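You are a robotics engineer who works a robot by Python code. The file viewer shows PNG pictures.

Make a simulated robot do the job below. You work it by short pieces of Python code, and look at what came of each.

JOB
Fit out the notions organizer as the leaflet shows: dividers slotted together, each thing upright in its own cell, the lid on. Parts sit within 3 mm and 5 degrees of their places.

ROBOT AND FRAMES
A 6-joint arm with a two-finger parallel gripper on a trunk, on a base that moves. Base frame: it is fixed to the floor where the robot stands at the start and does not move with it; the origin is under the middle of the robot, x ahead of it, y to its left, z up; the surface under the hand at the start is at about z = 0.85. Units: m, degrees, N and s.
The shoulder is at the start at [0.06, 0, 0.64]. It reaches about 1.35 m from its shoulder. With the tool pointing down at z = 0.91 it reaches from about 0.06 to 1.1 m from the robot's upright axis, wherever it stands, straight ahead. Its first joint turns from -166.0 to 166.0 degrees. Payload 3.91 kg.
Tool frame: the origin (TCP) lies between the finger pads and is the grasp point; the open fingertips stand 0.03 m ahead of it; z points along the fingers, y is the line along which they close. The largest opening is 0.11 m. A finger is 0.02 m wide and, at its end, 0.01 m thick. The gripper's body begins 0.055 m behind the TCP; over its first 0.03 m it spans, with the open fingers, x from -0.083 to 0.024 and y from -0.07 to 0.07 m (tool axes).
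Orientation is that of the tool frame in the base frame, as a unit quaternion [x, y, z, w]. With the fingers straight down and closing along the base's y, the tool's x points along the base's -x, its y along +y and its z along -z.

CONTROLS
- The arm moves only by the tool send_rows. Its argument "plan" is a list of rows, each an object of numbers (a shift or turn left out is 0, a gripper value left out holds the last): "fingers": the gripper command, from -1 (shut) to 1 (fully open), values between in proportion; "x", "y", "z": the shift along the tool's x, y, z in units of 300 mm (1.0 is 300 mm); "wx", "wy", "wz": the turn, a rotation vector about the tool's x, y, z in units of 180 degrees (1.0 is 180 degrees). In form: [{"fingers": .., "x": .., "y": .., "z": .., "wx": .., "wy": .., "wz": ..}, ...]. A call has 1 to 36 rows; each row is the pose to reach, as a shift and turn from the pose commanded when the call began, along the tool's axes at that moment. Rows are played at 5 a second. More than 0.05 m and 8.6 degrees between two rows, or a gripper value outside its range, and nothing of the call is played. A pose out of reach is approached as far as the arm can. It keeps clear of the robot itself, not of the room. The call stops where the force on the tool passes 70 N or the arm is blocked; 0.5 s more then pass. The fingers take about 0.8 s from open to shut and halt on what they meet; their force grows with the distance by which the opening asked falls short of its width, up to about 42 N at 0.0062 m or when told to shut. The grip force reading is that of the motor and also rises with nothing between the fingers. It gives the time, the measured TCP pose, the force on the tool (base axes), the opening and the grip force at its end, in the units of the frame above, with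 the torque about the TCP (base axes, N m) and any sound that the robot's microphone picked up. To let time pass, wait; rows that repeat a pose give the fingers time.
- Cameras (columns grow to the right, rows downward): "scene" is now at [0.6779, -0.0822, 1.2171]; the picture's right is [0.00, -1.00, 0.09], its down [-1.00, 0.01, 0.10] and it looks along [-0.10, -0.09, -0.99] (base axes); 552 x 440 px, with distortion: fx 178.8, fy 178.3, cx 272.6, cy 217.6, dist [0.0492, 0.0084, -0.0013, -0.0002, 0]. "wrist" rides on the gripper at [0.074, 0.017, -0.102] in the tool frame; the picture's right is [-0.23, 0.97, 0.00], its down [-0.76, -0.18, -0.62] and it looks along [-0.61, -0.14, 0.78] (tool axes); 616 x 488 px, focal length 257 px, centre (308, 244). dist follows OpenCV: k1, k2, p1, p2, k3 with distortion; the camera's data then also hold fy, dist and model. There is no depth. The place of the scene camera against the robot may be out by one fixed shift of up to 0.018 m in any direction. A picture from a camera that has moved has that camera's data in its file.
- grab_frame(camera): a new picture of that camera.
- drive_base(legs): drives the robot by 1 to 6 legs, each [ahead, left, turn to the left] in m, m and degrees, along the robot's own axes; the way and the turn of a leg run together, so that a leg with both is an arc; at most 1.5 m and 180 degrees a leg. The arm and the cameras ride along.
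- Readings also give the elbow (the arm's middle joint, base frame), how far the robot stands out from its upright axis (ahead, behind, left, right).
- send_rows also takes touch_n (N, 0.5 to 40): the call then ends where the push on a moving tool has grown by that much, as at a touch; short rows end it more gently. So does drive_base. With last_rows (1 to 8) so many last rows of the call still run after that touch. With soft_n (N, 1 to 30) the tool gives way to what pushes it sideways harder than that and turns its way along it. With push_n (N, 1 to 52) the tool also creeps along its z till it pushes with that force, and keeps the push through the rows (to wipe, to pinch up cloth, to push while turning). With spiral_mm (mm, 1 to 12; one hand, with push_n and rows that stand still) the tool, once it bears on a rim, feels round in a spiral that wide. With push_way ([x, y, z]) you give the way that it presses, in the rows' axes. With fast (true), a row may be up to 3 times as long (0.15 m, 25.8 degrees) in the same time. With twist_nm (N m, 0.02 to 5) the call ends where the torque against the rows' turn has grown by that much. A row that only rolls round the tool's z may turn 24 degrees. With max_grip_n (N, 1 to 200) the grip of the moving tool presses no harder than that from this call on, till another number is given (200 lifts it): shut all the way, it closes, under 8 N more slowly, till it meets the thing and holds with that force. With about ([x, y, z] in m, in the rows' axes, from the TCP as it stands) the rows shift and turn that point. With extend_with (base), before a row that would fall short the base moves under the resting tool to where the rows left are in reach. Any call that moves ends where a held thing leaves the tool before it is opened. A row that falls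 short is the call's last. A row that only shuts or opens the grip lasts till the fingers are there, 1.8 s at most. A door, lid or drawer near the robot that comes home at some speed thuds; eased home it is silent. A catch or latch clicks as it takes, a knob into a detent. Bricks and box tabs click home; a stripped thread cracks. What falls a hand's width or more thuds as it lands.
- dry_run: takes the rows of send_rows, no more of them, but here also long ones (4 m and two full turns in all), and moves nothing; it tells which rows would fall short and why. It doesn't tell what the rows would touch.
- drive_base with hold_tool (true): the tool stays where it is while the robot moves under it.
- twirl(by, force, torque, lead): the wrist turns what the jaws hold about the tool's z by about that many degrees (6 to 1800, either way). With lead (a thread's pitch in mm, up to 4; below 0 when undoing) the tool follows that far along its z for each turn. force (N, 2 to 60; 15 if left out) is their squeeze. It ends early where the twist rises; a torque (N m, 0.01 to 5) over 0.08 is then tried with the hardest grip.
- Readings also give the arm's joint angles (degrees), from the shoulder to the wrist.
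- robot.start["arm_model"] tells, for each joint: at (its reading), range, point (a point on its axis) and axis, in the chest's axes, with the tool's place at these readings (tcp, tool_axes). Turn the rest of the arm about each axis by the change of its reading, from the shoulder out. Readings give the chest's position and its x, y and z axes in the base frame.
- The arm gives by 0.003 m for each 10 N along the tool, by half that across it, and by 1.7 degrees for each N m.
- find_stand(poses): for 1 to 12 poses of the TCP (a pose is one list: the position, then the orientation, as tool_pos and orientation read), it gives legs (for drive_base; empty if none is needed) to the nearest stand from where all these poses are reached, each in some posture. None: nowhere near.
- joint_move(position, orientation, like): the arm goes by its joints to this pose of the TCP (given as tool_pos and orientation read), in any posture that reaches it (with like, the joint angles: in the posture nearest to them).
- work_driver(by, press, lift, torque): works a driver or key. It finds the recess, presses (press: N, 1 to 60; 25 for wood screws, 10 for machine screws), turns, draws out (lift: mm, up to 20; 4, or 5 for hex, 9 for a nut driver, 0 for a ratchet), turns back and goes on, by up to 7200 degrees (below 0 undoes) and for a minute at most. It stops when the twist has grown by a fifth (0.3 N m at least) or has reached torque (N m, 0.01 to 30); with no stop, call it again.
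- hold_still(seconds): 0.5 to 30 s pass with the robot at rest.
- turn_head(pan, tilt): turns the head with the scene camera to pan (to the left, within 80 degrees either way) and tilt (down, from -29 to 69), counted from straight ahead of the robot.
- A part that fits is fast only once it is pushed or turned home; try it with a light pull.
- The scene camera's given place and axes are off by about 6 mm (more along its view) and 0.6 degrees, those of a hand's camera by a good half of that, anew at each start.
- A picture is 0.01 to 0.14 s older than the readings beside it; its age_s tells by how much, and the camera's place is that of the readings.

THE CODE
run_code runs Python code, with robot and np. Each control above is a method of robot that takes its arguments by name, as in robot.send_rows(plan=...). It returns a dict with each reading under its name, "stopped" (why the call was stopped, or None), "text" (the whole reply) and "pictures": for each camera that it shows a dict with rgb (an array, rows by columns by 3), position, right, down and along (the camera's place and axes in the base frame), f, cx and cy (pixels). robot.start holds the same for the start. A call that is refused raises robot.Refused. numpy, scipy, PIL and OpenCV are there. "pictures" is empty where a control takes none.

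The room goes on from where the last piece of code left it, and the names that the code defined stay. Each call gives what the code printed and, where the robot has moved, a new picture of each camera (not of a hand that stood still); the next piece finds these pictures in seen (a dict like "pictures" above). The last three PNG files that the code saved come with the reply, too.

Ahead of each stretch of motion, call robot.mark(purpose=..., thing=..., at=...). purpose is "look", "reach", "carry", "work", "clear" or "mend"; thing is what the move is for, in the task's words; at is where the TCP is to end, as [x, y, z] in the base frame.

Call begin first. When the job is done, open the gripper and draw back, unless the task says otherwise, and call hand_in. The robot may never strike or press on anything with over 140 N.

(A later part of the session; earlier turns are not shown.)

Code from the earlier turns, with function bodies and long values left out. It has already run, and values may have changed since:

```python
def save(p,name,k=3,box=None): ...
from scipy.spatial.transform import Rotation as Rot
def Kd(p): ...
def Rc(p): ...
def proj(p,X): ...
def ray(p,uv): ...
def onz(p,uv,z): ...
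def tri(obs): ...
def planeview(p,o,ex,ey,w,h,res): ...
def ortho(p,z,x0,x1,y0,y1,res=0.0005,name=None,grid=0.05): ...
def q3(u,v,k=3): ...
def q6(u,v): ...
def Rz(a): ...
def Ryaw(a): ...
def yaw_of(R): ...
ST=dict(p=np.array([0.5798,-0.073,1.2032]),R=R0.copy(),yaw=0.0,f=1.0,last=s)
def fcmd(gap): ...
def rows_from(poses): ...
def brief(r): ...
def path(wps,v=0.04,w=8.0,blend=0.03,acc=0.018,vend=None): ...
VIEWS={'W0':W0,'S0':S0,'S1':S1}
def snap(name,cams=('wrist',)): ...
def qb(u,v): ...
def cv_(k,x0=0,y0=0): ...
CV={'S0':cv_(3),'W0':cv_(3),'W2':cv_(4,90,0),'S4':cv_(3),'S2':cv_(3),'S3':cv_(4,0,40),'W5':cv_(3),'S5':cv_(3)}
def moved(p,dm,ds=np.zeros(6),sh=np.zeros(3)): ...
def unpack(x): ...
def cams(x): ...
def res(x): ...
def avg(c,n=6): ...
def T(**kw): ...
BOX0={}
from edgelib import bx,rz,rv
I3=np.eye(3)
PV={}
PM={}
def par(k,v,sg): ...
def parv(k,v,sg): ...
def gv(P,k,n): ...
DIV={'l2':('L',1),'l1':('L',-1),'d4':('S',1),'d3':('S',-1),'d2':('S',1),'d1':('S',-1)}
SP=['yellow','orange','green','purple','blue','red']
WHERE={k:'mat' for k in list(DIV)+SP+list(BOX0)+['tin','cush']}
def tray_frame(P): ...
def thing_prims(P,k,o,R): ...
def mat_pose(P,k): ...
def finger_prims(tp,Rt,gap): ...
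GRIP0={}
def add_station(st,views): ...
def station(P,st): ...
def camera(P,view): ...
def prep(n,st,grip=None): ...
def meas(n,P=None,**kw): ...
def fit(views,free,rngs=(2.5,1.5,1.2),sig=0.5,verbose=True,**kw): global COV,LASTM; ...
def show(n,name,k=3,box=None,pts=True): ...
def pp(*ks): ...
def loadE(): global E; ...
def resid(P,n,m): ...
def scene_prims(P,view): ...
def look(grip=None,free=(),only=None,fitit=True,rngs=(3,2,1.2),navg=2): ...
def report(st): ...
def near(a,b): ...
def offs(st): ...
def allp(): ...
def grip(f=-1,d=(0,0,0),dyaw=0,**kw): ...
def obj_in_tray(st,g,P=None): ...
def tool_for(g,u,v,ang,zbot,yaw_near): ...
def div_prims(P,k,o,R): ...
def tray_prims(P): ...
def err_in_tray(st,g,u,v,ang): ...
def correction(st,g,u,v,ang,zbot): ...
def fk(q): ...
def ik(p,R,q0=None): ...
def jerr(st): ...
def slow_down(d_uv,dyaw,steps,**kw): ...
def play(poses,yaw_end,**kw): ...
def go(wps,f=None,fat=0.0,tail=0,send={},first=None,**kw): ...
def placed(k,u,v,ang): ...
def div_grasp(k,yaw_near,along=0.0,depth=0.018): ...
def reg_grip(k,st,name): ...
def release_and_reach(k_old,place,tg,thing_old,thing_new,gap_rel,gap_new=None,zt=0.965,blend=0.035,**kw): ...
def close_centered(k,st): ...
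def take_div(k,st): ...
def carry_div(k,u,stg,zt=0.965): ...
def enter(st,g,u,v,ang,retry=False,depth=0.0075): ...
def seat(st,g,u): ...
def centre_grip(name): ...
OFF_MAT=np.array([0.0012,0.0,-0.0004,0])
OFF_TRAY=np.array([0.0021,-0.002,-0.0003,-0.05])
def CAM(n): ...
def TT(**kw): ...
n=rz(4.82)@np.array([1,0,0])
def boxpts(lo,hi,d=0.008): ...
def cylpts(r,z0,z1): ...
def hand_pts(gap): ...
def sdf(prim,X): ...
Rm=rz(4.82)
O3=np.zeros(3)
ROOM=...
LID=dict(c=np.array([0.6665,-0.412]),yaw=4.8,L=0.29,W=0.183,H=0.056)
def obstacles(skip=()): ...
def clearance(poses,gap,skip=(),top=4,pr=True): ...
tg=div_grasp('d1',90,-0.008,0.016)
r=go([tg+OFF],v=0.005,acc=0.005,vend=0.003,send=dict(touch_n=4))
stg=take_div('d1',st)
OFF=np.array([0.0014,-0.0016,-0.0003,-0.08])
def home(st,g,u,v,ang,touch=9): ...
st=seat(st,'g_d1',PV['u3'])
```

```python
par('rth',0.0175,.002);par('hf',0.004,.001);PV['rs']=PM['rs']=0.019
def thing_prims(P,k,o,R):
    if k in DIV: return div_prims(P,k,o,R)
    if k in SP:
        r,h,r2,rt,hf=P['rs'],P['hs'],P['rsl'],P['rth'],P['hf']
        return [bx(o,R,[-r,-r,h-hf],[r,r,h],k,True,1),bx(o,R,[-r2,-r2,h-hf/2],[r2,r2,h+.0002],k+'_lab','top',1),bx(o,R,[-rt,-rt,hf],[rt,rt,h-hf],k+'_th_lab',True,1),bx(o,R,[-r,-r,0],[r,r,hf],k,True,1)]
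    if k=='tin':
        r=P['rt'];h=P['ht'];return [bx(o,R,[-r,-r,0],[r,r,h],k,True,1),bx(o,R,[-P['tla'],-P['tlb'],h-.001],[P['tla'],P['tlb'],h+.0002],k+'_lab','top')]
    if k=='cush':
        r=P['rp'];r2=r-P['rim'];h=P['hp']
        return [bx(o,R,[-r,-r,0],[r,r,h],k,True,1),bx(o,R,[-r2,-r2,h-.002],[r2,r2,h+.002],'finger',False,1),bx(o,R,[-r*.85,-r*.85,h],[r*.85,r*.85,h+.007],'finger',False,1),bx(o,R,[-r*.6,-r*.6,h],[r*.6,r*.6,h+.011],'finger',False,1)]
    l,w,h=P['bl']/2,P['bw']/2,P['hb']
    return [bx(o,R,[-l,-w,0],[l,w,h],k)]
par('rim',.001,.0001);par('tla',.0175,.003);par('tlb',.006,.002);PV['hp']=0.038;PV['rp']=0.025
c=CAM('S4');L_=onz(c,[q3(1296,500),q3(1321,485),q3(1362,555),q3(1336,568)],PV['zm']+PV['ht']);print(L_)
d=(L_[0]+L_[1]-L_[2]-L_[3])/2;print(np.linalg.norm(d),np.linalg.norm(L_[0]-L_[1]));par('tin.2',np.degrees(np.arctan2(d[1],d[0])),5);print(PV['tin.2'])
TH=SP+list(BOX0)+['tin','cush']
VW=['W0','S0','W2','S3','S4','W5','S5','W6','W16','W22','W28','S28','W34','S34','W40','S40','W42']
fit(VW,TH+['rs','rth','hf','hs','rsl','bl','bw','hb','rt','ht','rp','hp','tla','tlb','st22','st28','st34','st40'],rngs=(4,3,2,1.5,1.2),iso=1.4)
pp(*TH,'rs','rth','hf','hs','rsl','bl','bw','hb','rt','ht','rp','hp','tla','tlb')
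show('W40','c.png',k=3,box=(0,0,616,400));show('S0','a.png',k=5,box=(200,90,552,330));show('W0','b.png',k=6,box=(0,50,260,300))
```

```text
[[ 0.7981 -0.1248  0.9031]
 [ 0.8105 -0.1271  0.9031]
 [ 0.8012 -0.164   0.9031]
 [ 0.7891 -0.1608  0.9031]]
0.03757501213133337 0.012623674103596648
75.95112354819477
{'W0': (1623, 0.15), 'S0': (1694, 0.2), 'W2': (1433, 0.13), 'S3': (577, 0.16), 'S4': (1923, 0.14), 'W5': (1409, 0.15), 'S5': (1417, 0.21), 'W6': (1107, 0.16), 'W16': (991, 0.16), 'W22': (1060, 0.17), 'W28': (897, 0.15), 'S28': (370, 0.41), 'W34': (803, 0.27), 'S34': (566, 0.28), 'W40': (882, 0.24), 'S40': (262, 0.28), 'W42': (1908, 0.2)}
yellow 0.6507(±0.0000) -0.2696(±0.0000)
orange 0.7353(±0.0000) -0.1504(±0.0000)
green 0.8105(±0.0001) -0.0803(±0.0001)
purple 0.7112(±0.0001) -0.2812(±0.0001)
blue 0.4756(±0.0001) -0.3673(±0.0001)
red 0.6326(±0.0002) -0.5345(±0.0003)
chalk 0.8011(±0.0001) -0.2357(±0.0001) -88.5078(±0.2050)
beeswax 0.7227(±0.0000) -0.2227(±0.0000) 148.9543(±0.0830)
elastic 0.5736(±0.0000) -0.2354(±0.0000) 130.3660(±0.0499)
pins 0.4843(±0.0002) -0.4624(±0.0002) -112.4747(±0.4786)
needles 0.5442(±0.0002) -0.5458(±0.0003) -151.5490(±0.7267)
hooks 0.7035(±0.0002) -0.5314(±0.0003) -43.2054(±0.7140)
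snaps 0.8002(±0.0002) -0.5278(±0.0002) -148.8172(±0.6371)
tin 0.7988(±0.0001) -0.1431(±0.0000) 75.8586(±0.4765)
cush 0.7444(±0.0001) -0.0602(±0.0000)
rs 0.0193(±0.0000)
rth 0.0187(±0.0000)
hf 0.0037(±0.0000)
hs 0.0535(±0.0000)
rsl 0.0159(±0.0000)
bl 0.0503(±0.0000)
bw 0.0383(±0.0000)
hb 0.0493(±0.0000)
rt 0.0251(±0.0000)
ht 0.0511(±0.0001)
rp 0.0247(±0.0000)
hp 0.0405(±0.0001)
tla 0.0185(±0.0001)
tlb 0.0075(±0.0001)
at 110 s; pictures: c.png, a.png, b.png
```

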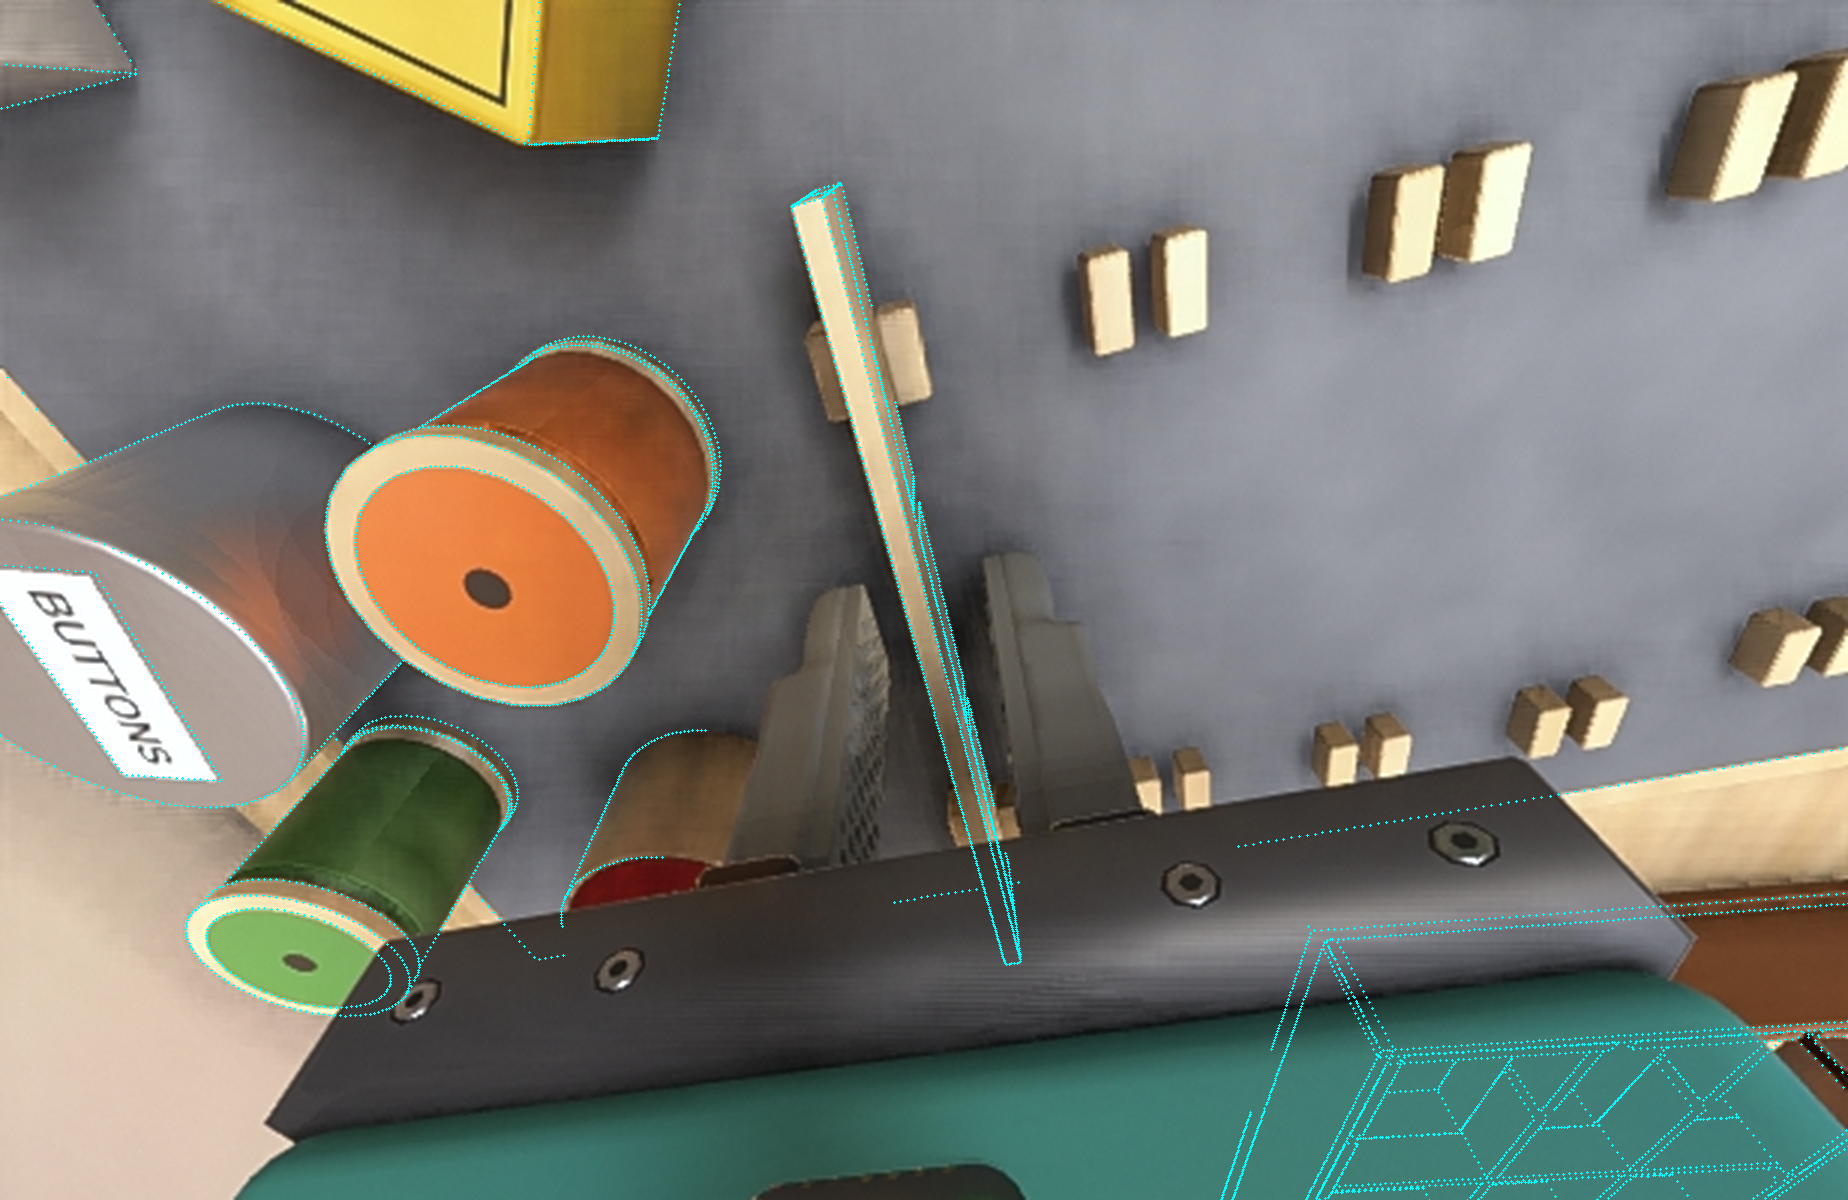

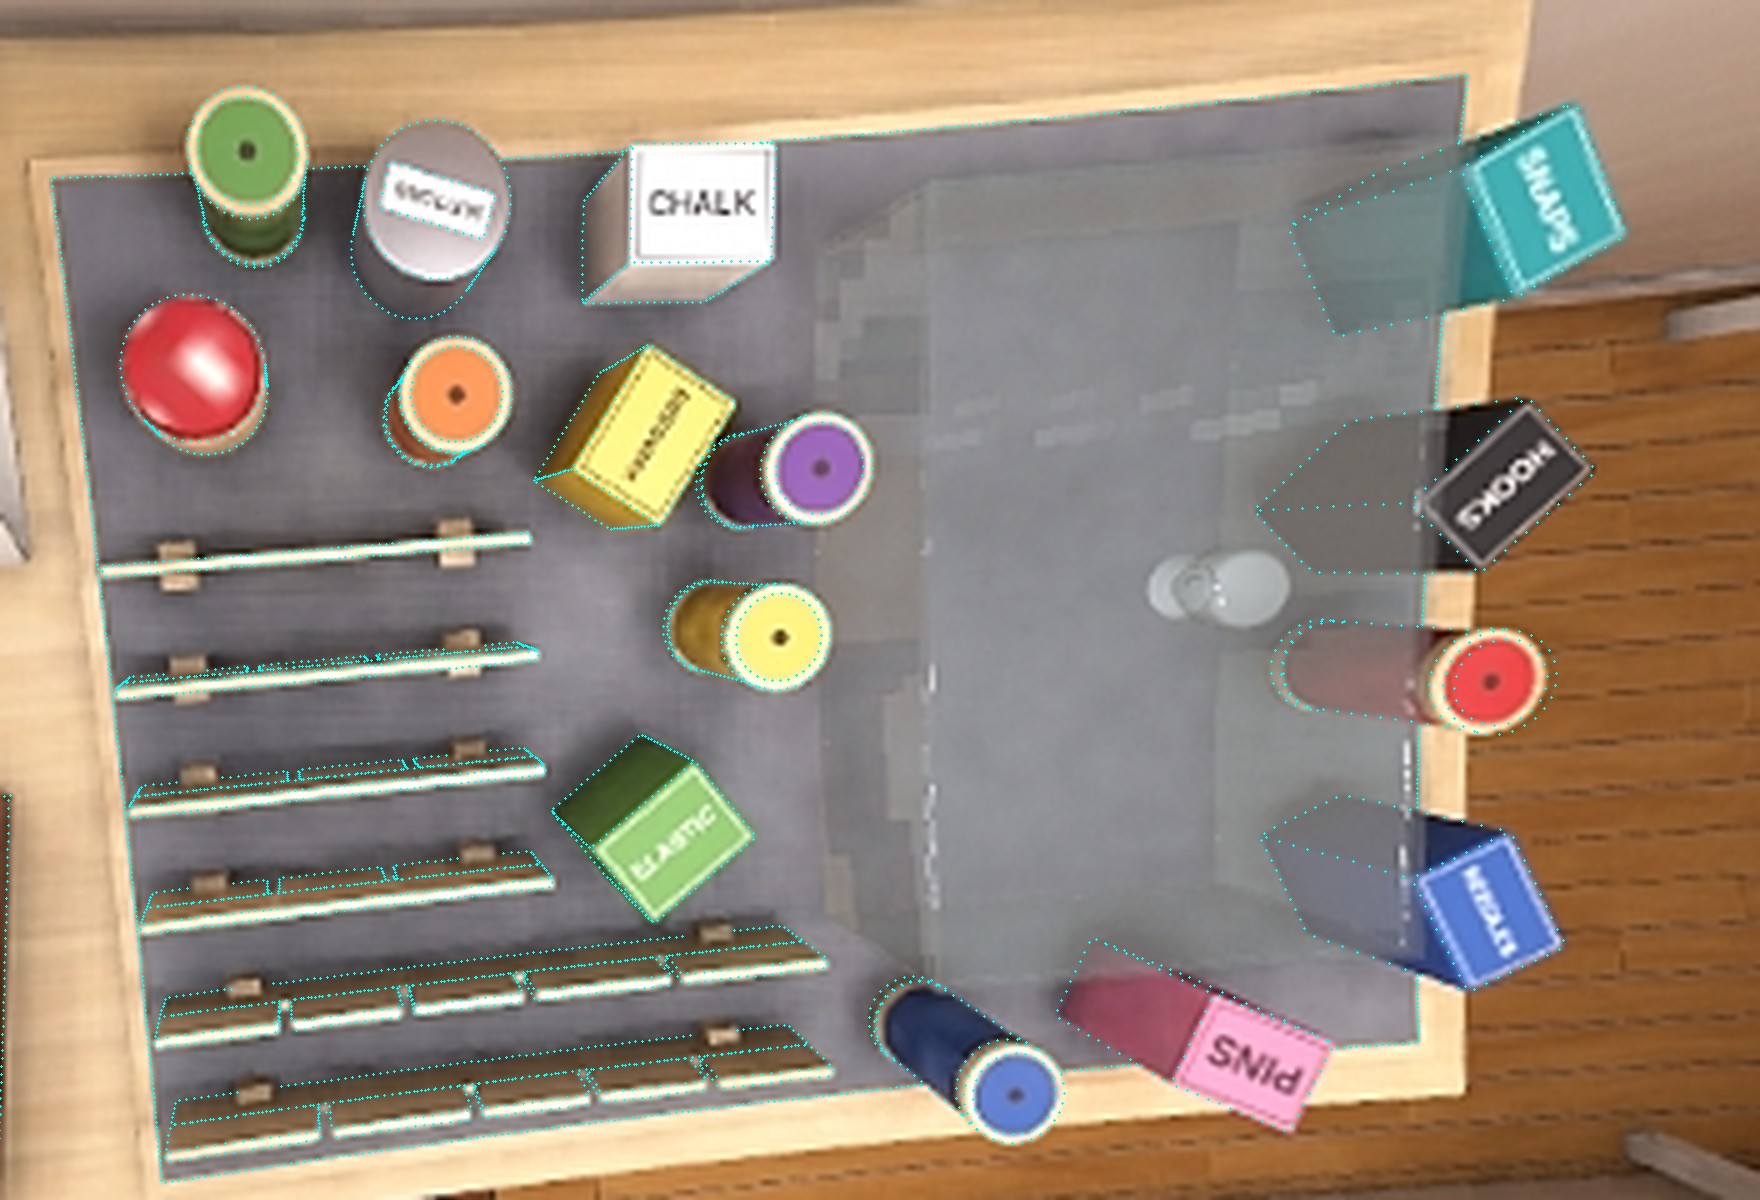

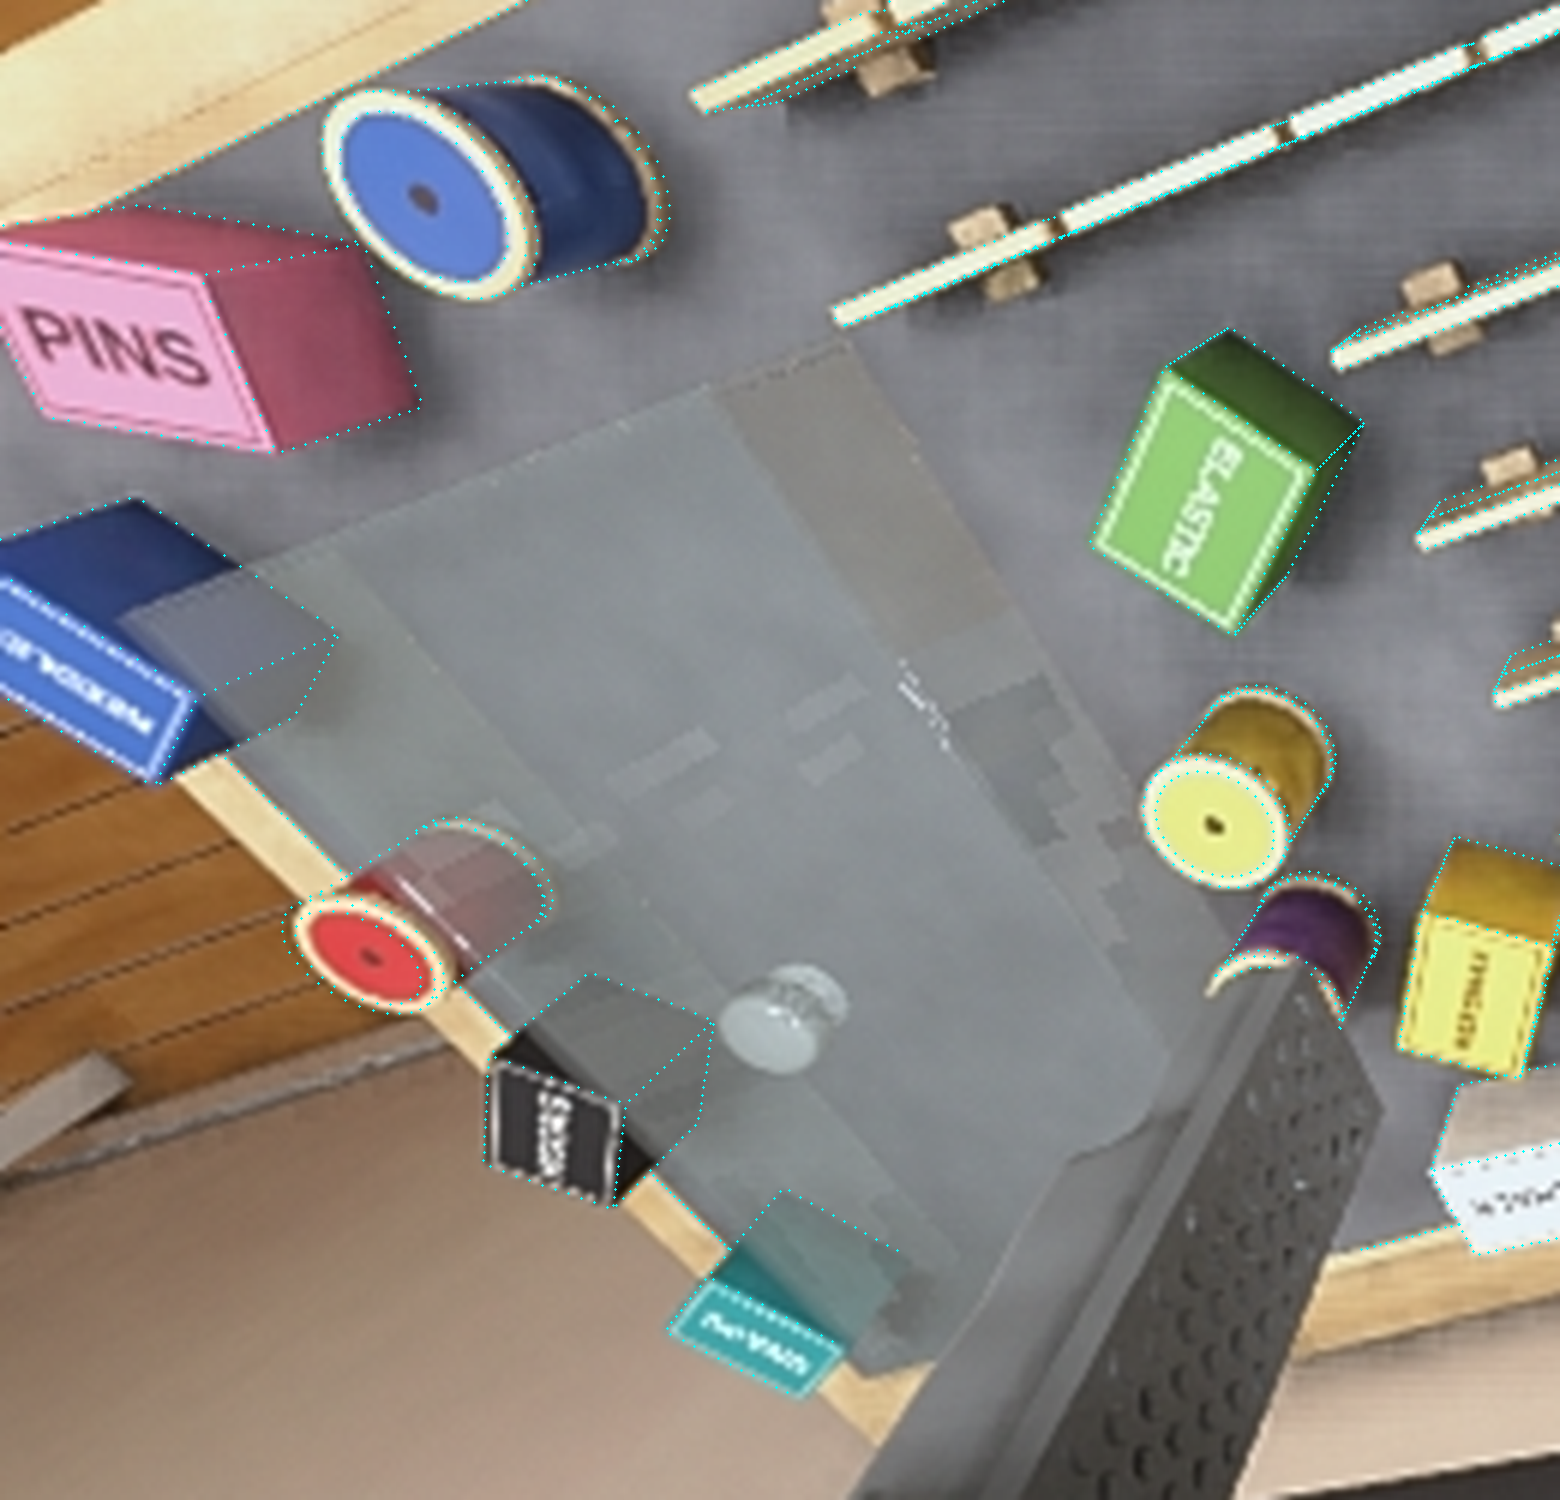

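```python
a5=cv_(5,200,90);b6=cv_(6,0,50)
def T2(a,b,c=None):
    ob=[(CAM('S0'),a5(*a)),(CAM('W0'),b6(*b))]+([(CAM('S3'),CV['S3'](*c))] if c else [])
    X,e=tri(ob);return X,np.abs(e).max()
print('NL top',T2((934,985),(712,390)),'NL bot',T2((828,925),(848,342)),'FR top',T2((1460,140),(868,1378)))
print('knob top',T2((1248,588),(770,1030),(795,1188)),'knob base',T2((1180,588),(805,990),(768,1181)))
print('FL top',tri([(CAM('S0'),a5(924,183)),(CAM('S3'),CV['S3'](826,822))]),tri([(CAM('S0'),a5(924,183)),(CAM('W2'),q3(262,640))]))
for z in(0.8525,): print(onz(CAM('W0'),b6(848,342),z),onz(CAM('S0'),a5(815,250),z))
for z in(0.905,0.91,0.915): print(z,onz(CAM('W0'),[b6(712,390),b6(122,612),b6(868,1378)],z),onz(CAM('S0'),[a5(924,183),a5(1460,140)],z))
```

```text
NL top (array([ 0.5227, -0.3276,  0.9139]), np.float64(0.6)) NL bot (array([ 0.5231, -0.3212,  0.8626]), np.float64(0.2)) FR top (array([ 0.8183, -0.4891,  0.9098]), np.float64(2.0))
knob top (array([ 0.6692, -0.4058,  0.9361]), np.float64(1.0)) knob base (array([ 0.668 , -0.4057,  0.9168]), np.float64(0.6))
FL top (array([ 0.8134, -0.3232,  0.891 ]), [array([ 1. , -0.2]), array([-0.6, -0.4])]) (array([ 0.8044, -0.3063,  0.9114]), [array([-0.4,  0.2]), array([-0.5,  0.1])])
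[ 0.5235 -0.3269  0.8525] [ 0.803  -0.3061  0.8525]
0.905 [[ 0.523  -0.3327  0.905 ]
 [ 0.5342 -0.5127  0.905 ]
 [ 0.8239 -0.4971  0.905 ]] [[ 0.8073 -0.3115  0.905 ]
 [ 0.8192 -0.4924  0.905 ]]
0.91 [[ 0.5227 -0.3292  0.91  ]
 [ 0.5338 -0.507   0.91  ]
 [ 0.8199 -0.4916  0.91  ]] [[ 0.8052 -0.3079  0.91  ]
 [ 0.817  -0.4859  0.91  ]]
0.915 [[ 0.5225 -0.3257  0.915 ]
 [ 0.5334 -0.5013  0.915 ]
 [ 0.8158 -0.4861  0.915 ]] [[ 0.8032 -0.3044  0.915 ]
 [ 0.8148 -0.4795  0.915 ]]
at 110 s; pictures: none, as the robot has not moved
```

```python
LID.update(c=np.array([0.669,-0.406]),yaw=3.9,L=0.284,W=0.180,H=0.060)
def obstacles(skip=()):
    L=list(ROOM)
    for p in scene_prims(PV,dict(name='S',where={k:w for k,w in WHERE.items() if w in('mat','tray') and k not in skip})):
        if p[4] in('table','board','floor','mat','holder') or (p[4].endswith('_lab') and not p[4].endswith('_th_lab')): continue
        L.append(p[:4]+(p[4].replace('_th_lab','').replace('finger','cush'),)+p[5:])
    if 'lid' not in skip:
        o=np.r_[LID['c'],PV['zm']];R=rz(LID['yaw'])
        L+=[bx(o,R,[-LID['L']/2,-LID['W']/2,0],[LID['L']/2,LID['W']/2,LID['H']],'lid'),bx(o,R,[-.014,-.014,0],[.014,.014,LID['H']+.027],'knob',True,1)]
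    return L
def fmt(out): return ' '.join(f'{a}/{b}:{d*1e3:.0f}' for (a,b),d in out)
WHERE['d1']='gone'
def pickpose(k,yaw,ztip): return np.r_[PV[k+'.0'],PV[k+'.1'],PV['zm']+ztip+0.03,yaw]
for k in SP+['tin','cush']:
    w=2*PV['rs'] if k in SP else 0.05;print(k)
    for yaw in range(-150,181,15):
        q=pickpose(k,yaw,0.0395 if k!='cush' else 0.031);out=clearance([q,q+[0,0,0.04,0]],w+0.012,skip=[k],top=2,pr=False)
        if not out or out[0][1]>0.002: print('   ',yaw,fmt(out))
for k in BOX0:
    print(k,PV[k+'.2'])
    for dy in(0,90,180,270):
        yaw=near(PV[k+'.2']+dy,10);q=pickpose(k,yaw,0.039);w=PV['bw'] if dy%180==0 else PV['bl']
        print('   ','across' if dy%180==0 else 'length',round(yaw,1),fmt(clearance([q,q+[0,0,0.04,0]],w+0.012,skip=[k],top=3,pr=False)))
```

```text
yellow
    -150 finger/lid:5 finger/purple:18
    -135 finger/lid:8 finger/purple:10
    -120 finger/purple:6 finger/lid:13
    -45 finger/lid:10 head/knob:15
    -30 finger/lid:6 finger/beeswax:21
    -15 finger/lid:5 finger/beeswax:23
    0 finger/lid:6 head/lid:25
    15 finger/lid:5 head/lid:26
    30 finger/lid:5 finger/purple:18
    45 finger/lid:8 finger/purple:10
    60 finger/purple:6 finger/lid:13
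    75 finger/purple:7 finger/elastic:17
    90 finger/purple:6 finger/elastic:20
    105 finger/purple:7 finger/beeswax:24
    120 finger/purple:13 finger/lid:17
    135 finger/lid:10 finger/purple:22
    150 finger/lid:6 finger/beeswax:21
    165 finger/lid:5 finger/beeswax:23
    180 finger/lid:6 head/lid:25
orange
    -150 cam/picture:15 finger/beeswax:23
    -135 finger/tin:15 cam/picture:21
    -120 finger/tin:7 head/yellow:32
    -105 finger/tin:3 head/purple:32
    -90 finger/tin:3 head/purple:32
    -75 finger/tin:3 finger/beeswax:25
    -60 finger/tin:3 finger/beeswax:17
    -45 finger/tin:8 finger/beeswax:13
    -30 head/picture:2 finger/beeswax:14
    45 head/picture:12 finger/tin:15
    60 finger/tin:7 head/green:32
    75 finger/tin:3 head/green:32
    90 finger/tin:3 head/green:32
    105 finger/tin:3 finger/beeswax:25
    120 finger/tin:3 finger/beeswax:17
    135 finger/tin:8 finger/beeswax:13
    150 finger/beeswax:14 finger/tin:16
    165 finger/beeswax:13 finger/tin:24
    180 finger/beeswax:14 cam/picture:24
green
purple
    -75 head/knob:6 finger/yellow:7
    -60 finger/beeswax:4 finger/lid:5
    60 finger/lid:4 finger/yellow:6
    75 finger/yellow:7 finger/lid:7
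    90 finger/yellow:6 finger/lid:16
    105 finger/yellow:7 finger/lid:11
    120 finger/beeswax:4 finger/lid:5
blue
    -150 finger/lid:18 finger/pins:27
    -135 finger/lid:11 finger/pins:34
    -120 finger/lid:7 head/lid:35
    -105 finger/lid:6 head/lid:27
    -90 finger/lid:6 head/lid:25
    -75 finger/lid:6 head/lid:25
    -60 finger/lid:6 head/lid:25
    -45 finger/lid:8 head/lid:25
    -30 finger/lid:14 head/lid:25
    -15 finger/lid:22 finger/pins:25
    0 head/lid:25 finger/pins:26
    15 finger/pins:25 head/lid:25
    30 finger/lid:18 head/lid:25
    45 finger/lid:11 head/lid:25
    60 finger/lid:7 head/lid:25
    75 finger/lid:6 head/lid:25
    90 finger/lid:6 head/lid:25
    105 finger/lid:6 head/lid:28
    120 finger/lid:6 head/lid:37
    135 finger/lid:8 finger/pins:36
    150 finger/lid:14 finger/pins:28
    165 finger/lid:22 finger/pins:25
    180 finger/pins:26 finger/lid:33
red
    -135 finger/lid:3 finger/hooks:22
    -120 finger/lid:5 finger/hooks:14
    -105 finger/hooks:6 finger/lid:10
    -90 finger/hooks:4 finger/lid:20
    -75 finger/hooks:4 finger/lid:15
    -60 finger/hooks:5 finger/lid:7
    -45 finger/lid:4 finger/hooks:13
    45 finger/lid:3 head/knob:3
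    105 head/knob:4 finger/hooks:4
    120 finger/hooks:5 finger/lid:7
    135 finger/lid:4 finger/hooks:13
tin
    -90 finger/orange:3 rail/picture:3
    90 finger/orange:3 rail/picture:3
cush
    -150 finger/green:15 rail/leaflet:17
    -60 cam/leaflet:9 head/picture:15
    165 head/leaflet:9 rail/leaflet:17
    180 rail/leaflet:19 cam/picture:19
chalk -88.50783212319362
    across -88.5 rail/picture:9 wrist/picture:11 head/picture:13
    length 1.5 head/wall:-42 head/picture:-27 wrist/picture:11
    across 91.5 head/picture:5 rail/picture:9 wrist/picture:11
    length 181.5 cam/picture:-24 cam/wall:-12 wrist/picture:11
beeswax 148.9542622521161
    across 149.0 finger/purple:4 finger/orange:14 finger/yellow:25
    length -121.0 finger/chalk:18 head/lid:25 finger/purple:27
    across -31.0 finger/purple:4 finger/orange:14 head/picture:22
    length 59.0 finger/chalk:18 finger/purple:27 head/orange:32
elastic 130.36601698192908
    across 130.4 finger/yellow:45 finger/lid:51
    length -139.6 finger/yellow:20 head/lid:25 head/blue:34
    across -49.6 head/lid:25 head/yellow:32 head/purple:33
    length 40.4 finger/yellow:20 head/yellow:32 head/beeswax:37
pins -112.47468434395643
    across -112.5 finger/lid:4 head/lid:32 head/needles:36
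    length -22.5 finger/lid:13 head/lid:25 finger/blue:30
    across 67.5 finger/lid:4 head/lid:25 head/blue:32
    length 157.5 finger/lid:13 finger/blue:30 head/blue:33
needles -151.54895846890486
    across -151.5 finger/lid:4 finger/pins:33 finger/red:52
    length -61.5 finger/lid:10 finger/red:22 head/red:33
    across 28.5 finger/lid:4 head/lid:25 head/red:32
    length 118.5 finger/lid:10 finger/red:22 head/lid:25
hooks -43.20543767185104
    across -43.2 finger/lid:4 finger/red:21 finger/snaps:34
    length 46.8 finger/lid:1 finger/red:21 head/lid:25
    across 136.8 head/knob:2 finger/lid:4 finger/red:21
    length -133.2 finger/lid:1 finger/red:21 head/red:32
snaps -148.81716583169066
    across -148.8 finger/lid:4 cam/wall:4 head/lid:27
    length -58.8 finger/lid:15 head/wall:20 finger/hooks:23
    across 31.2 head/wall:-15 finger/lid:4 head/lid:25
    length 121.2 finger/lid:15 finger/hooks:23 head/lid:25
at 110 s; pictures: none, as the robot has not moved
```

```python
for yaw in list(range(-150,-70,5))+list(range(85,181,10)):
    q=pickpose('green',yaw,0.0395);print(yaw,fmt(clearance([q,q+[0,0,0.03,0]],0.0506,skip=['green'],top=5,pr=False)))
for k,ys in(('tin',range(-125,-75,5)),('tin',range(80,130,5))):
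  for yaw in ys:
    q=pickpose(k,yaw,0.0395);print(k,yaw,fmt(clearance([q,q+[0,0,0.03,0]],0.062,skip=[k]+SP,top=4,pr=False)))
# where the wall really is: the leaflet stand's and the table's back edges
print(Rm.T@np.array([0.8682,0.0253,0]),Rm.T@np.array([0.9179,-0.5827,0]),Rm.T@np.array([0.8759,-0.2006,0]))
c0=CAM('S0');c3=CAM('S3')
for c,uv in((c0,q3(863,62)),(c3,CV['S3'](815,378)),(c3,(472,30)),(c3,(272,241))):
    d=ray(c,uv)[0];X=c['position']+d*((0.855-c['position']@n)/(d@n));print(Rm.T@X)
save(VIEWS['S0'],'a.png',k=6,box=(130,0,400,130))
```

```text
-150 cam/wall:-44 rail/picture:1 wrist/picture:5 finger/tin:9 wrist/wall:10
-145 cam/wall:-43 rail/picture:5 wrist/picture:6 wrist/wall:10 finger/tin:12
-140 cam/wall:-42 rail/picture:4 wrist/picture:5 wrist/wall:10 finger/cush:11
-135 cam/wall:-39 wrist/picture:5 rail/picture:7 finger/cush:9 wrist/wall:10
-130 cam/wall:-36 rail/picture:5 wrist/picture:6 finger/cush:8 rail/wall:9
-125 cam/wall:-32 wrist/picture:5 rail/picture:6 rail/wall:8 finger/cush:8
-120 cam/wall:-28 rail/picture:5 rail/wall:6 wrist/picture:8 finger/cush:8
-115 cam/wall:-23 rail/picture:4 wrist/picture:5 rail/wall:6 finger/cush:8
-110 cam/wall:-17 rail/picture:3 cam/leaflet:5 rail/wall:5 wrist/picture:6
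-105 cam/wall:-10 rail/picture:0 cam/leaflet:2 head/picture:5 rail/wall:5
-100 cam/wall:-3 head/picture:0 cam/leaflet:0 rail/picture:4 wrist/picture:5
-95 head/picture:-4 cam/leaflet:-1 cam/wall:5 wrist/picture:6 rail/wall:7
-90 head/picture:-8 cam/leaflet:-1 wrist/picture:5 finger/cush:8 rail/wall:8
-85 head/picture:-12 cam/leaflet:-0 wrist/picture:7 finger/cush:8 head/wall:10
-80 head/picture:-21 cam/leaflet:-3 head/wall:1 wrist/picture:5 rail/wall:8
-75 head/picture:-27 cam/leaflet:-7 head/wall:-7 wrist/picture:7 rail/wall:7
85 head/leaflet:-7 head/wall:-6 wrist/picture:5 rail/wall:7 finger/cush:8
95 head/leaflet:-7 wrist/picture:5 finger/cush:8 rail/wall:10 wrist/wall:10
105 head/leaflet:-7 wrist/picture:5 rail/wall:7 wrist/wall:10 finger/cush:11
115 head/leaflet:-7 cam/picture:0 rail/wall:5 wrist/picture:6 wrist/wall:10
125 cam/picture:-15 head/leaflet:-7 rail/wall:6 wrist/picture:7 cam/wall:7
135 cam/picture:-27 head/leaflet:-7 cam/wall:-6 finger/tin:6 wrist/picture:7
145 cam/picture:-25 cam/wall:-17 head/leaflet:-7 finger/tin:3 wrist/picture:6
155 cam/picture:-26 cam/wall:-26 head/leaflet:2 finger/tin:2 wrist/picture:5
165 cam/wall:-31 cam/picture:-24 finger/tin:3 wrist/picture:5 wrist/wall:10
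175 cam/wall:-34 cam/picture:-18 finger/tin:3 wrist/picture:5 wrist/wall:10
tin -125 cam/wall:-16 cam/picture:-8 rail/picture:3 wrist/picture:5
tin -120 cam/wall:-11 cam/picture:-2 rail/picture:1 wrist/picture:5
tin -115 cam/wall:-6 rail/picture:1 cam/picture:1 wrist/picture:5
tin -110 rail/picture:0 cam/wall:0 cam/picture:3 wrist/picture:5
tin -105 rail/picture:0 wrist/picture:5 cam/picture:6 cam/wall:7
tin -100 rail/picture:1 wrist/picture:5 cam/picture:10 finger/picture:10
tin -95 rail/picture:2 wrist/picture:5 finger/picture:11 cam/picture:12
tin -90 rail/picture:3 wrist/picture:5 head/picture:9 finger/picture:11
tin -85 head/picture:5 rail/picture:5 wrist/picture:5 finger/picture:12
tin -80 head/picture:-4 rail/picture:3 wrist/picture:5 finger/picture:11
tin 80 rail/picture:1 head/wall:3 head/picture:5 wrist/picture:5
tin 85 rail/picture:2 wrist/picture:5 head/picture:10 finger/picture:11
tin 90 rail/picture:3 wrist/picture:5 finger/picture:11 head/picture:16
tin 95 rail/picture:5 wrist/picture:5 finger/picture:12 head/picture:21
tin 100 rail/picture:3 wrist/picture:5 finger/picture:11 rail/wall:25
tin 105 rail/picture:2 wrist/picture:5 finger/picture:10 rail/wall:24
tin 110 rail/picture:1 wrist/picture:5 finger/picture:10 rail/wall:23
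tin 115 rail/picture:0 wrist/picture:5 finger/picture:11 cam/picture:17
tin 120 rail/picture:0 wrist/picture:5 cam/picture:9 finger/picture:11
tin 125 rail/picture:1 cam/picture:2 wrist/picture:5 finger/picture:12
[ 0.8673 -0.0477  0.    ] [ 0.8657 -0.6578  0.    ] [ 0.8559 -0.2735  0.    ]
[ 0.855  -0.198   0.9997]
[ 0.855  -0.1974  1.0016]
[ 0.855 -0.196  1.269]
[ 0.855  -0.4629  1.0037]
at 110 s; pictures: a.png
```

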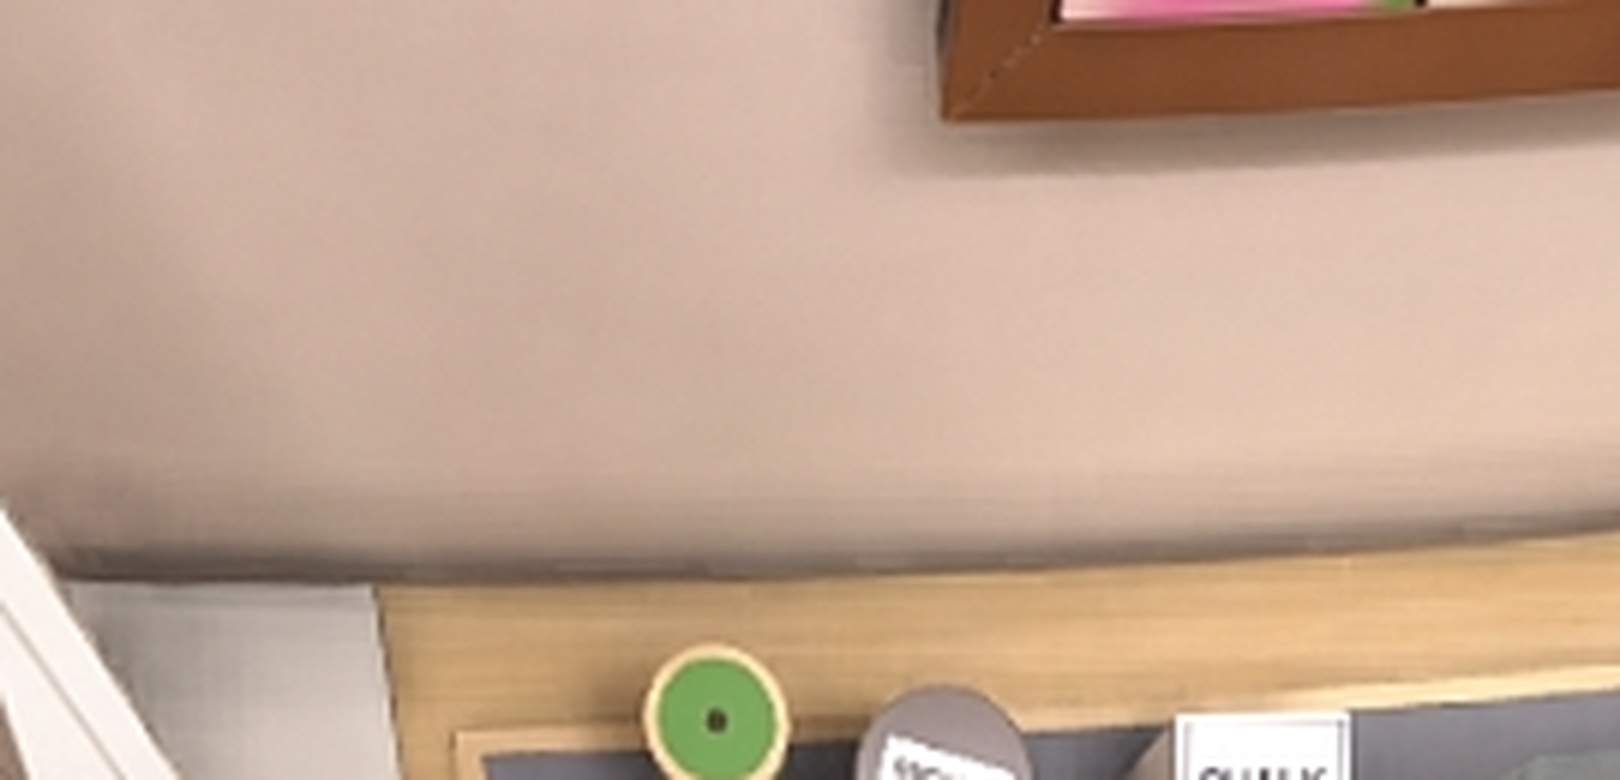

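```python
ROOM[1]=bx(O3,Rm,[.854,-.464,.999],[.9,-.196,1.27],'picture');ROOM.append(bx(O3,Rm,[.846,-.435,1.025],[.9,-.225,1.24],'buttons'))
UC=[-0.102,-0.042,0.012,0.060,0.108];VC=[-0.054,-0.006,0.048]
CELL=dict(pins=(0,0),chalk=(1,0),red=(2,0),orange=(3,0),yellow=(4,0),snaps=(0,1),hooks=(1,1),green=(2,1),blue=(3,1),purple=(4,1),cush=(0,2),tin=(1,2),needles=(2,2),beeswax=(3,2),elastic=(4,2))
NAME=dict(pins='PINS box',chalk='CHALK box',snaps='SNAPS box',hooks='HOOKS box',needles='NEEDLES box',beeswax='BEESWAX box',elastic='ELASTIC box',cush='pincushion',tin='BUTTONS tin',d1='short divider',**{k:k+' spool' for k in SP})
def cell(k): return UC[CELL[k][0]],VC[CELL[k][1]]
SUP=[]
def support(r):
    R=Rot.from_quat(r['orientation']).as_matrix();d=r['stands out'][0]+r['robot x, y, heading'][0]-r['tool_pos'][0]-0.00175*(r['tool_pos'][1])
    SUP.append((round(yaw_of(R),1),round(d,4),r['finger_gap']));print('   stands out of TCP',SUP[-1])
def release(k,gap,pl):
    p=ST['p'];robot.mark(purpose='clear',thing=NAME[k],at=[float(p[0]),float(p[1]),0.97])
    grip(fcmd(gap));placed(k,*pl)
def chk(wps,gap,skip,minc=0.003,i0=2,**kw):
    Q=path(wps,**kw);out=clearance(Q[i0:],gap,skip=skip,top=4,pr=False);print('   path',len(Q),'rows;',fmt(out))
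    assert not out or out[0][1]>minc
def reach(k,yaw,ztip,gap,zt=0.975,via=(),last=None,minc=0.003,dz=0.0):
    tg=pickpose(k,yaw,ztip);c=tg+OFF_MAT+[0,0,dz,0];p=ST['p'].copy()
    wps=[(p[0],p[1],zt,ST['yaw'])]+list(via)+[(c[0],c[1],zt,c[3]),c]
    kw=dict(blend=[0.025]+[0.05]*len(via)+[0.025],vend=0.006,acc=0.015,w=8.3,v=0.045)
    chk(wps,gap,[k]+([last] if last else []),minc,i0=3,**kw)
    robot.mark(purpose='reach',thing=NAME[k],at=[float(a) for a in tg[:3]])
    r=go(wps,f=fcmd(gap),fat=0.3,**kw);support(r)
    st=look(free=[k]);tp,Rt=station(PV,st);o,R=mat_pose(PV,k);print('   thing in tool mm',Rt.T@(o-tp)*1e3);return st
def take(k,st,width,squeeze=0.005):
    tp,Rt=station(PV,st);o,R=mat_pose(PV,k);g='g_'+k
    r=grip(fcmd(width-squeeze))
    t=Rt.T@(o-tp);Rr=Rt.T@R;a=np.degrees(np.arctan2(Rr[1,0],Rr[0,0]))
    if k in BOX0: a=np.round(a/90)*90
    GRIP0[g]=rz(a)@np.diag([1.,-1,-1]);parv(g,[t[0],0,t[2],0,0,0],[.001,.0005,.0005,.01,.01,.01]);WHERE[k]='hand'
    assert abs(r['finger_gap']-width)<0.004 and r['grasp_force']>10,r['finger_gap']
def held_clear(k,Q):
    g=gv(PV,'g_'+k,6);OB=obstacles([k]);best={}
    pr=thing_prims(PV,k,O3,I3);pts=np.concatenate([(boxpts(-p[3],p[3],.004) if p[0]==0 else np.r_[cylpts(p[3][0],-p[3][2],p[3][2]),cylpts(p[3][0],p[3][2],p[3][2]+.001)])+p[1] for p in pr])
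    for q in Q:
        R=Ryaw(q[3]);X=(pts@GRIP0['g_'+k].T+g[:3])@R.T+q[:3]
        for ob in OB:
            if sdf(ob,X.mean(0)[None])[0]<0.09: best[ob[4]]=min(best.get(ob[4],9),sdf(ob,X).min())
    out=sorted(best.items(),key=lambda a:a[1])[:4];print('   held clears',[(a,round(d*1e3,1)) for a,d in out]);return out
def place_pose(k,yaw,zbot,ang=None):
    u,v=cell(k);g='g_'+k
    if ang is not None: return tool_for(g,u,v,ang,zbot,yaw)
    to,tR=tray_frame(PV);return np.r_[to+tR@np.array([u,v,zbot])-Ryaw(yaw)@gv(PV,g,3),yaw]
def carry(k,yaw,zt=1.0,via=(),ang=None,minc=0.003):
    g='g_'+k;tg=place_pose(k,yaw,PV['ztop']+0.005,ang);c=tg+OFF_TRAY;p=ST['p'].copy()
    wps=[(p[0],p[1],zt,ST['yaw'])]+list(via)+[(c[0],c[1],zt,c[3]),c]
    kw=dict(blend=[0.02]+[0.05]*len(via)+[0.02],vend=0.006,acc=0.015,w=8.3,v=0.045)
    chk(wps,ST['last']['finger_gap']+.001,[k],minc,i0=1,**kw);out=held_clear(k,path(wps,**kw));assert out[0][1]>0.003
    robot.mark(purpose='carry',thing=NAME[k],at=[float(a) for a in place_pose(k,yaw,PV['zf'],ang)[:3]])
    r=go(wps,**kw);support(r)
    st=look(g,[g]);pp(g);u,v=cell(k);err_in_tray(st,g,u,v,ang or 0);return st
def lower(k,st,ang=None,stop=0.0):
    g='g_'+k;u,v=cell(k);o,R=obj_in_tray(st,g);to,tR=tray_frame(PV);dev=(offs(st)-OFF_TRAY)*0.35
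    mid=o+R[:,2]*0.012
    d=np.array([u-mid[0],v-mid[1]])-(tR.T@dev[:3])[:2]
    dy=0 if ang is None else -(near(np.degrees(np.arctan2(R[1,0],R[0,0])),ang)-ang)
    h=o[2]-PV['zf']-stop
    if stop: tailz=[0.003,0.0015];rest=h-0.003-0.0045
    else: tailz=[0.003,0.0015,0.001,0.001];rest=h-0.003-0.0045
    n=int(np.ceil(rest/0.005));r=slow_down(d,dy,[0.003]+[rest/n]*n+tailz,touch_n=4)
    st=look(g,[g]);o,a=err_in_tray(st,g,u,v,ang or 0);return st,o
OFF_MAT=np.array([0.0013,-0.0002,-0.0003,0]);OFF_TRAY=np.array([0.0016,-0.0017,-0.0002,-0.05])
WS=2*PV['rs']
release('d1',0.022,(PV['u3'],0,90))
st=reach('yellow',-47.6,0.0395,WS+0.012,last='d1')
take('yellow',st,WS)
st=carry('yellow',-47.6)
show('W'+st,'a.png',k=3,box=(0,0,616,330))
```

```text
t 110.3 pos [0.4886, 0.0831, 0.8974] yaw -2.64 zaxis [-0.0001 -0.004  -1.    ] F [-0.2, 0.0, 0.4] T [-0.01, -0.01, -0.01] gap 0.022 grip 0.0 stopped None
   ['mean force: [0.19, -0.46, 0.77]', "joints allow a turn about the tool's z of: [150.0, -180.0]"]
   path 15 rows; finger/lid:11 head/knob:13 finger/purple:19 finger/beeswax:21
t 113.9 pos [0.6489, -0.2705, 0.9209] yaw -47.54 zaxis [-0.0045 -0.0002 -1.    ] F [0.0, 0.0, 1.0] T [0.02, 0.0, 0.01] gap 0.0512 grip 0.0 stopped None
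   ["joints allow a turn about the tool's z of: [150.0, -190.0]"]
   stands out of TCP (np.float64(-47.5), 0.1083, 0.0512)
{'W45': (782, 0.35), 'S45': (25, 0.17)}
station 45 actual [ 0.6499 -0.2697  0.9209] yaw -47.54 z-axis [-0.0057 -0.0003 -1.    ] | cmd-actual [ 2.1254 -0.1669  0.74  ] -0.06 | vs reading [0.1512 0.618  0.1559]
   thing in tool mm [-0.8477  0.8617 68.4543]
t 114.7 pos [0.6475, -0.2695, 0.9217] yaw -47.39 zaxis [-0.0016 -0.0037 -1.    ] F [0.3, 0.6, -0.5] T [-0.03, 0.01, -0.05] gap 0.0376 grip 23.3 stopped None
   ['mean force: [0.05, -0.09, 0.16]', "joints allow a turn about the tool's z of: [150.0, -190.0]"]
   path 14 rows; finger/lid:32 finger/purple:36 finger/tray:43 head/knob:45
   held clears [('tray', np.float64(4.9)), ('l2', np.float64(9.1)), ('d1', np.float64(10.0)), ('purple', np.float64(20.9))]
t 117.8 pos [0.4396, 0.0605, 0.9642] yaw -47.39 zaxis [ 0.0008  0.0018 -1.    ] F [-0.6, 0.8, -0.5] T [-0.02, -0.02, 0.01] gap 0.0376 grip 23.1 stopped None
   ["joints allow a turn about the tool's z of: [110.0, -220.0]"]
   stands out of TCP (np.float64(-47.4), 0.108, 0.0376)
{'W46': (1320, 0.2), 'S46': (835, 0.44)}
station 46 actual [0.4417 0.0603 0.9638] yaw -47.49 z-axis [-0.0011  0.0002 -1.    ] | cmd-actual [ 1.183  -1.2987 -2.5542] -0.16 | vs reading [ 0.7345  0.2982 -0.2768]
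g_yellow -0.0007(±0.0003) -0.0001(±0.0002) 0.0682(±0.0003) -0.0011(±0.0041) -0.0020(±0.0047) 0.0000(±0.0100)
in tray: du 0.38 dv 0.17 mm  dyaw 92.62  bottom 43.5 mm over floor (rim 35.9) tilt [-0.03 -0.06]
at 118 s; pictures: scene, wrist, a.png
```

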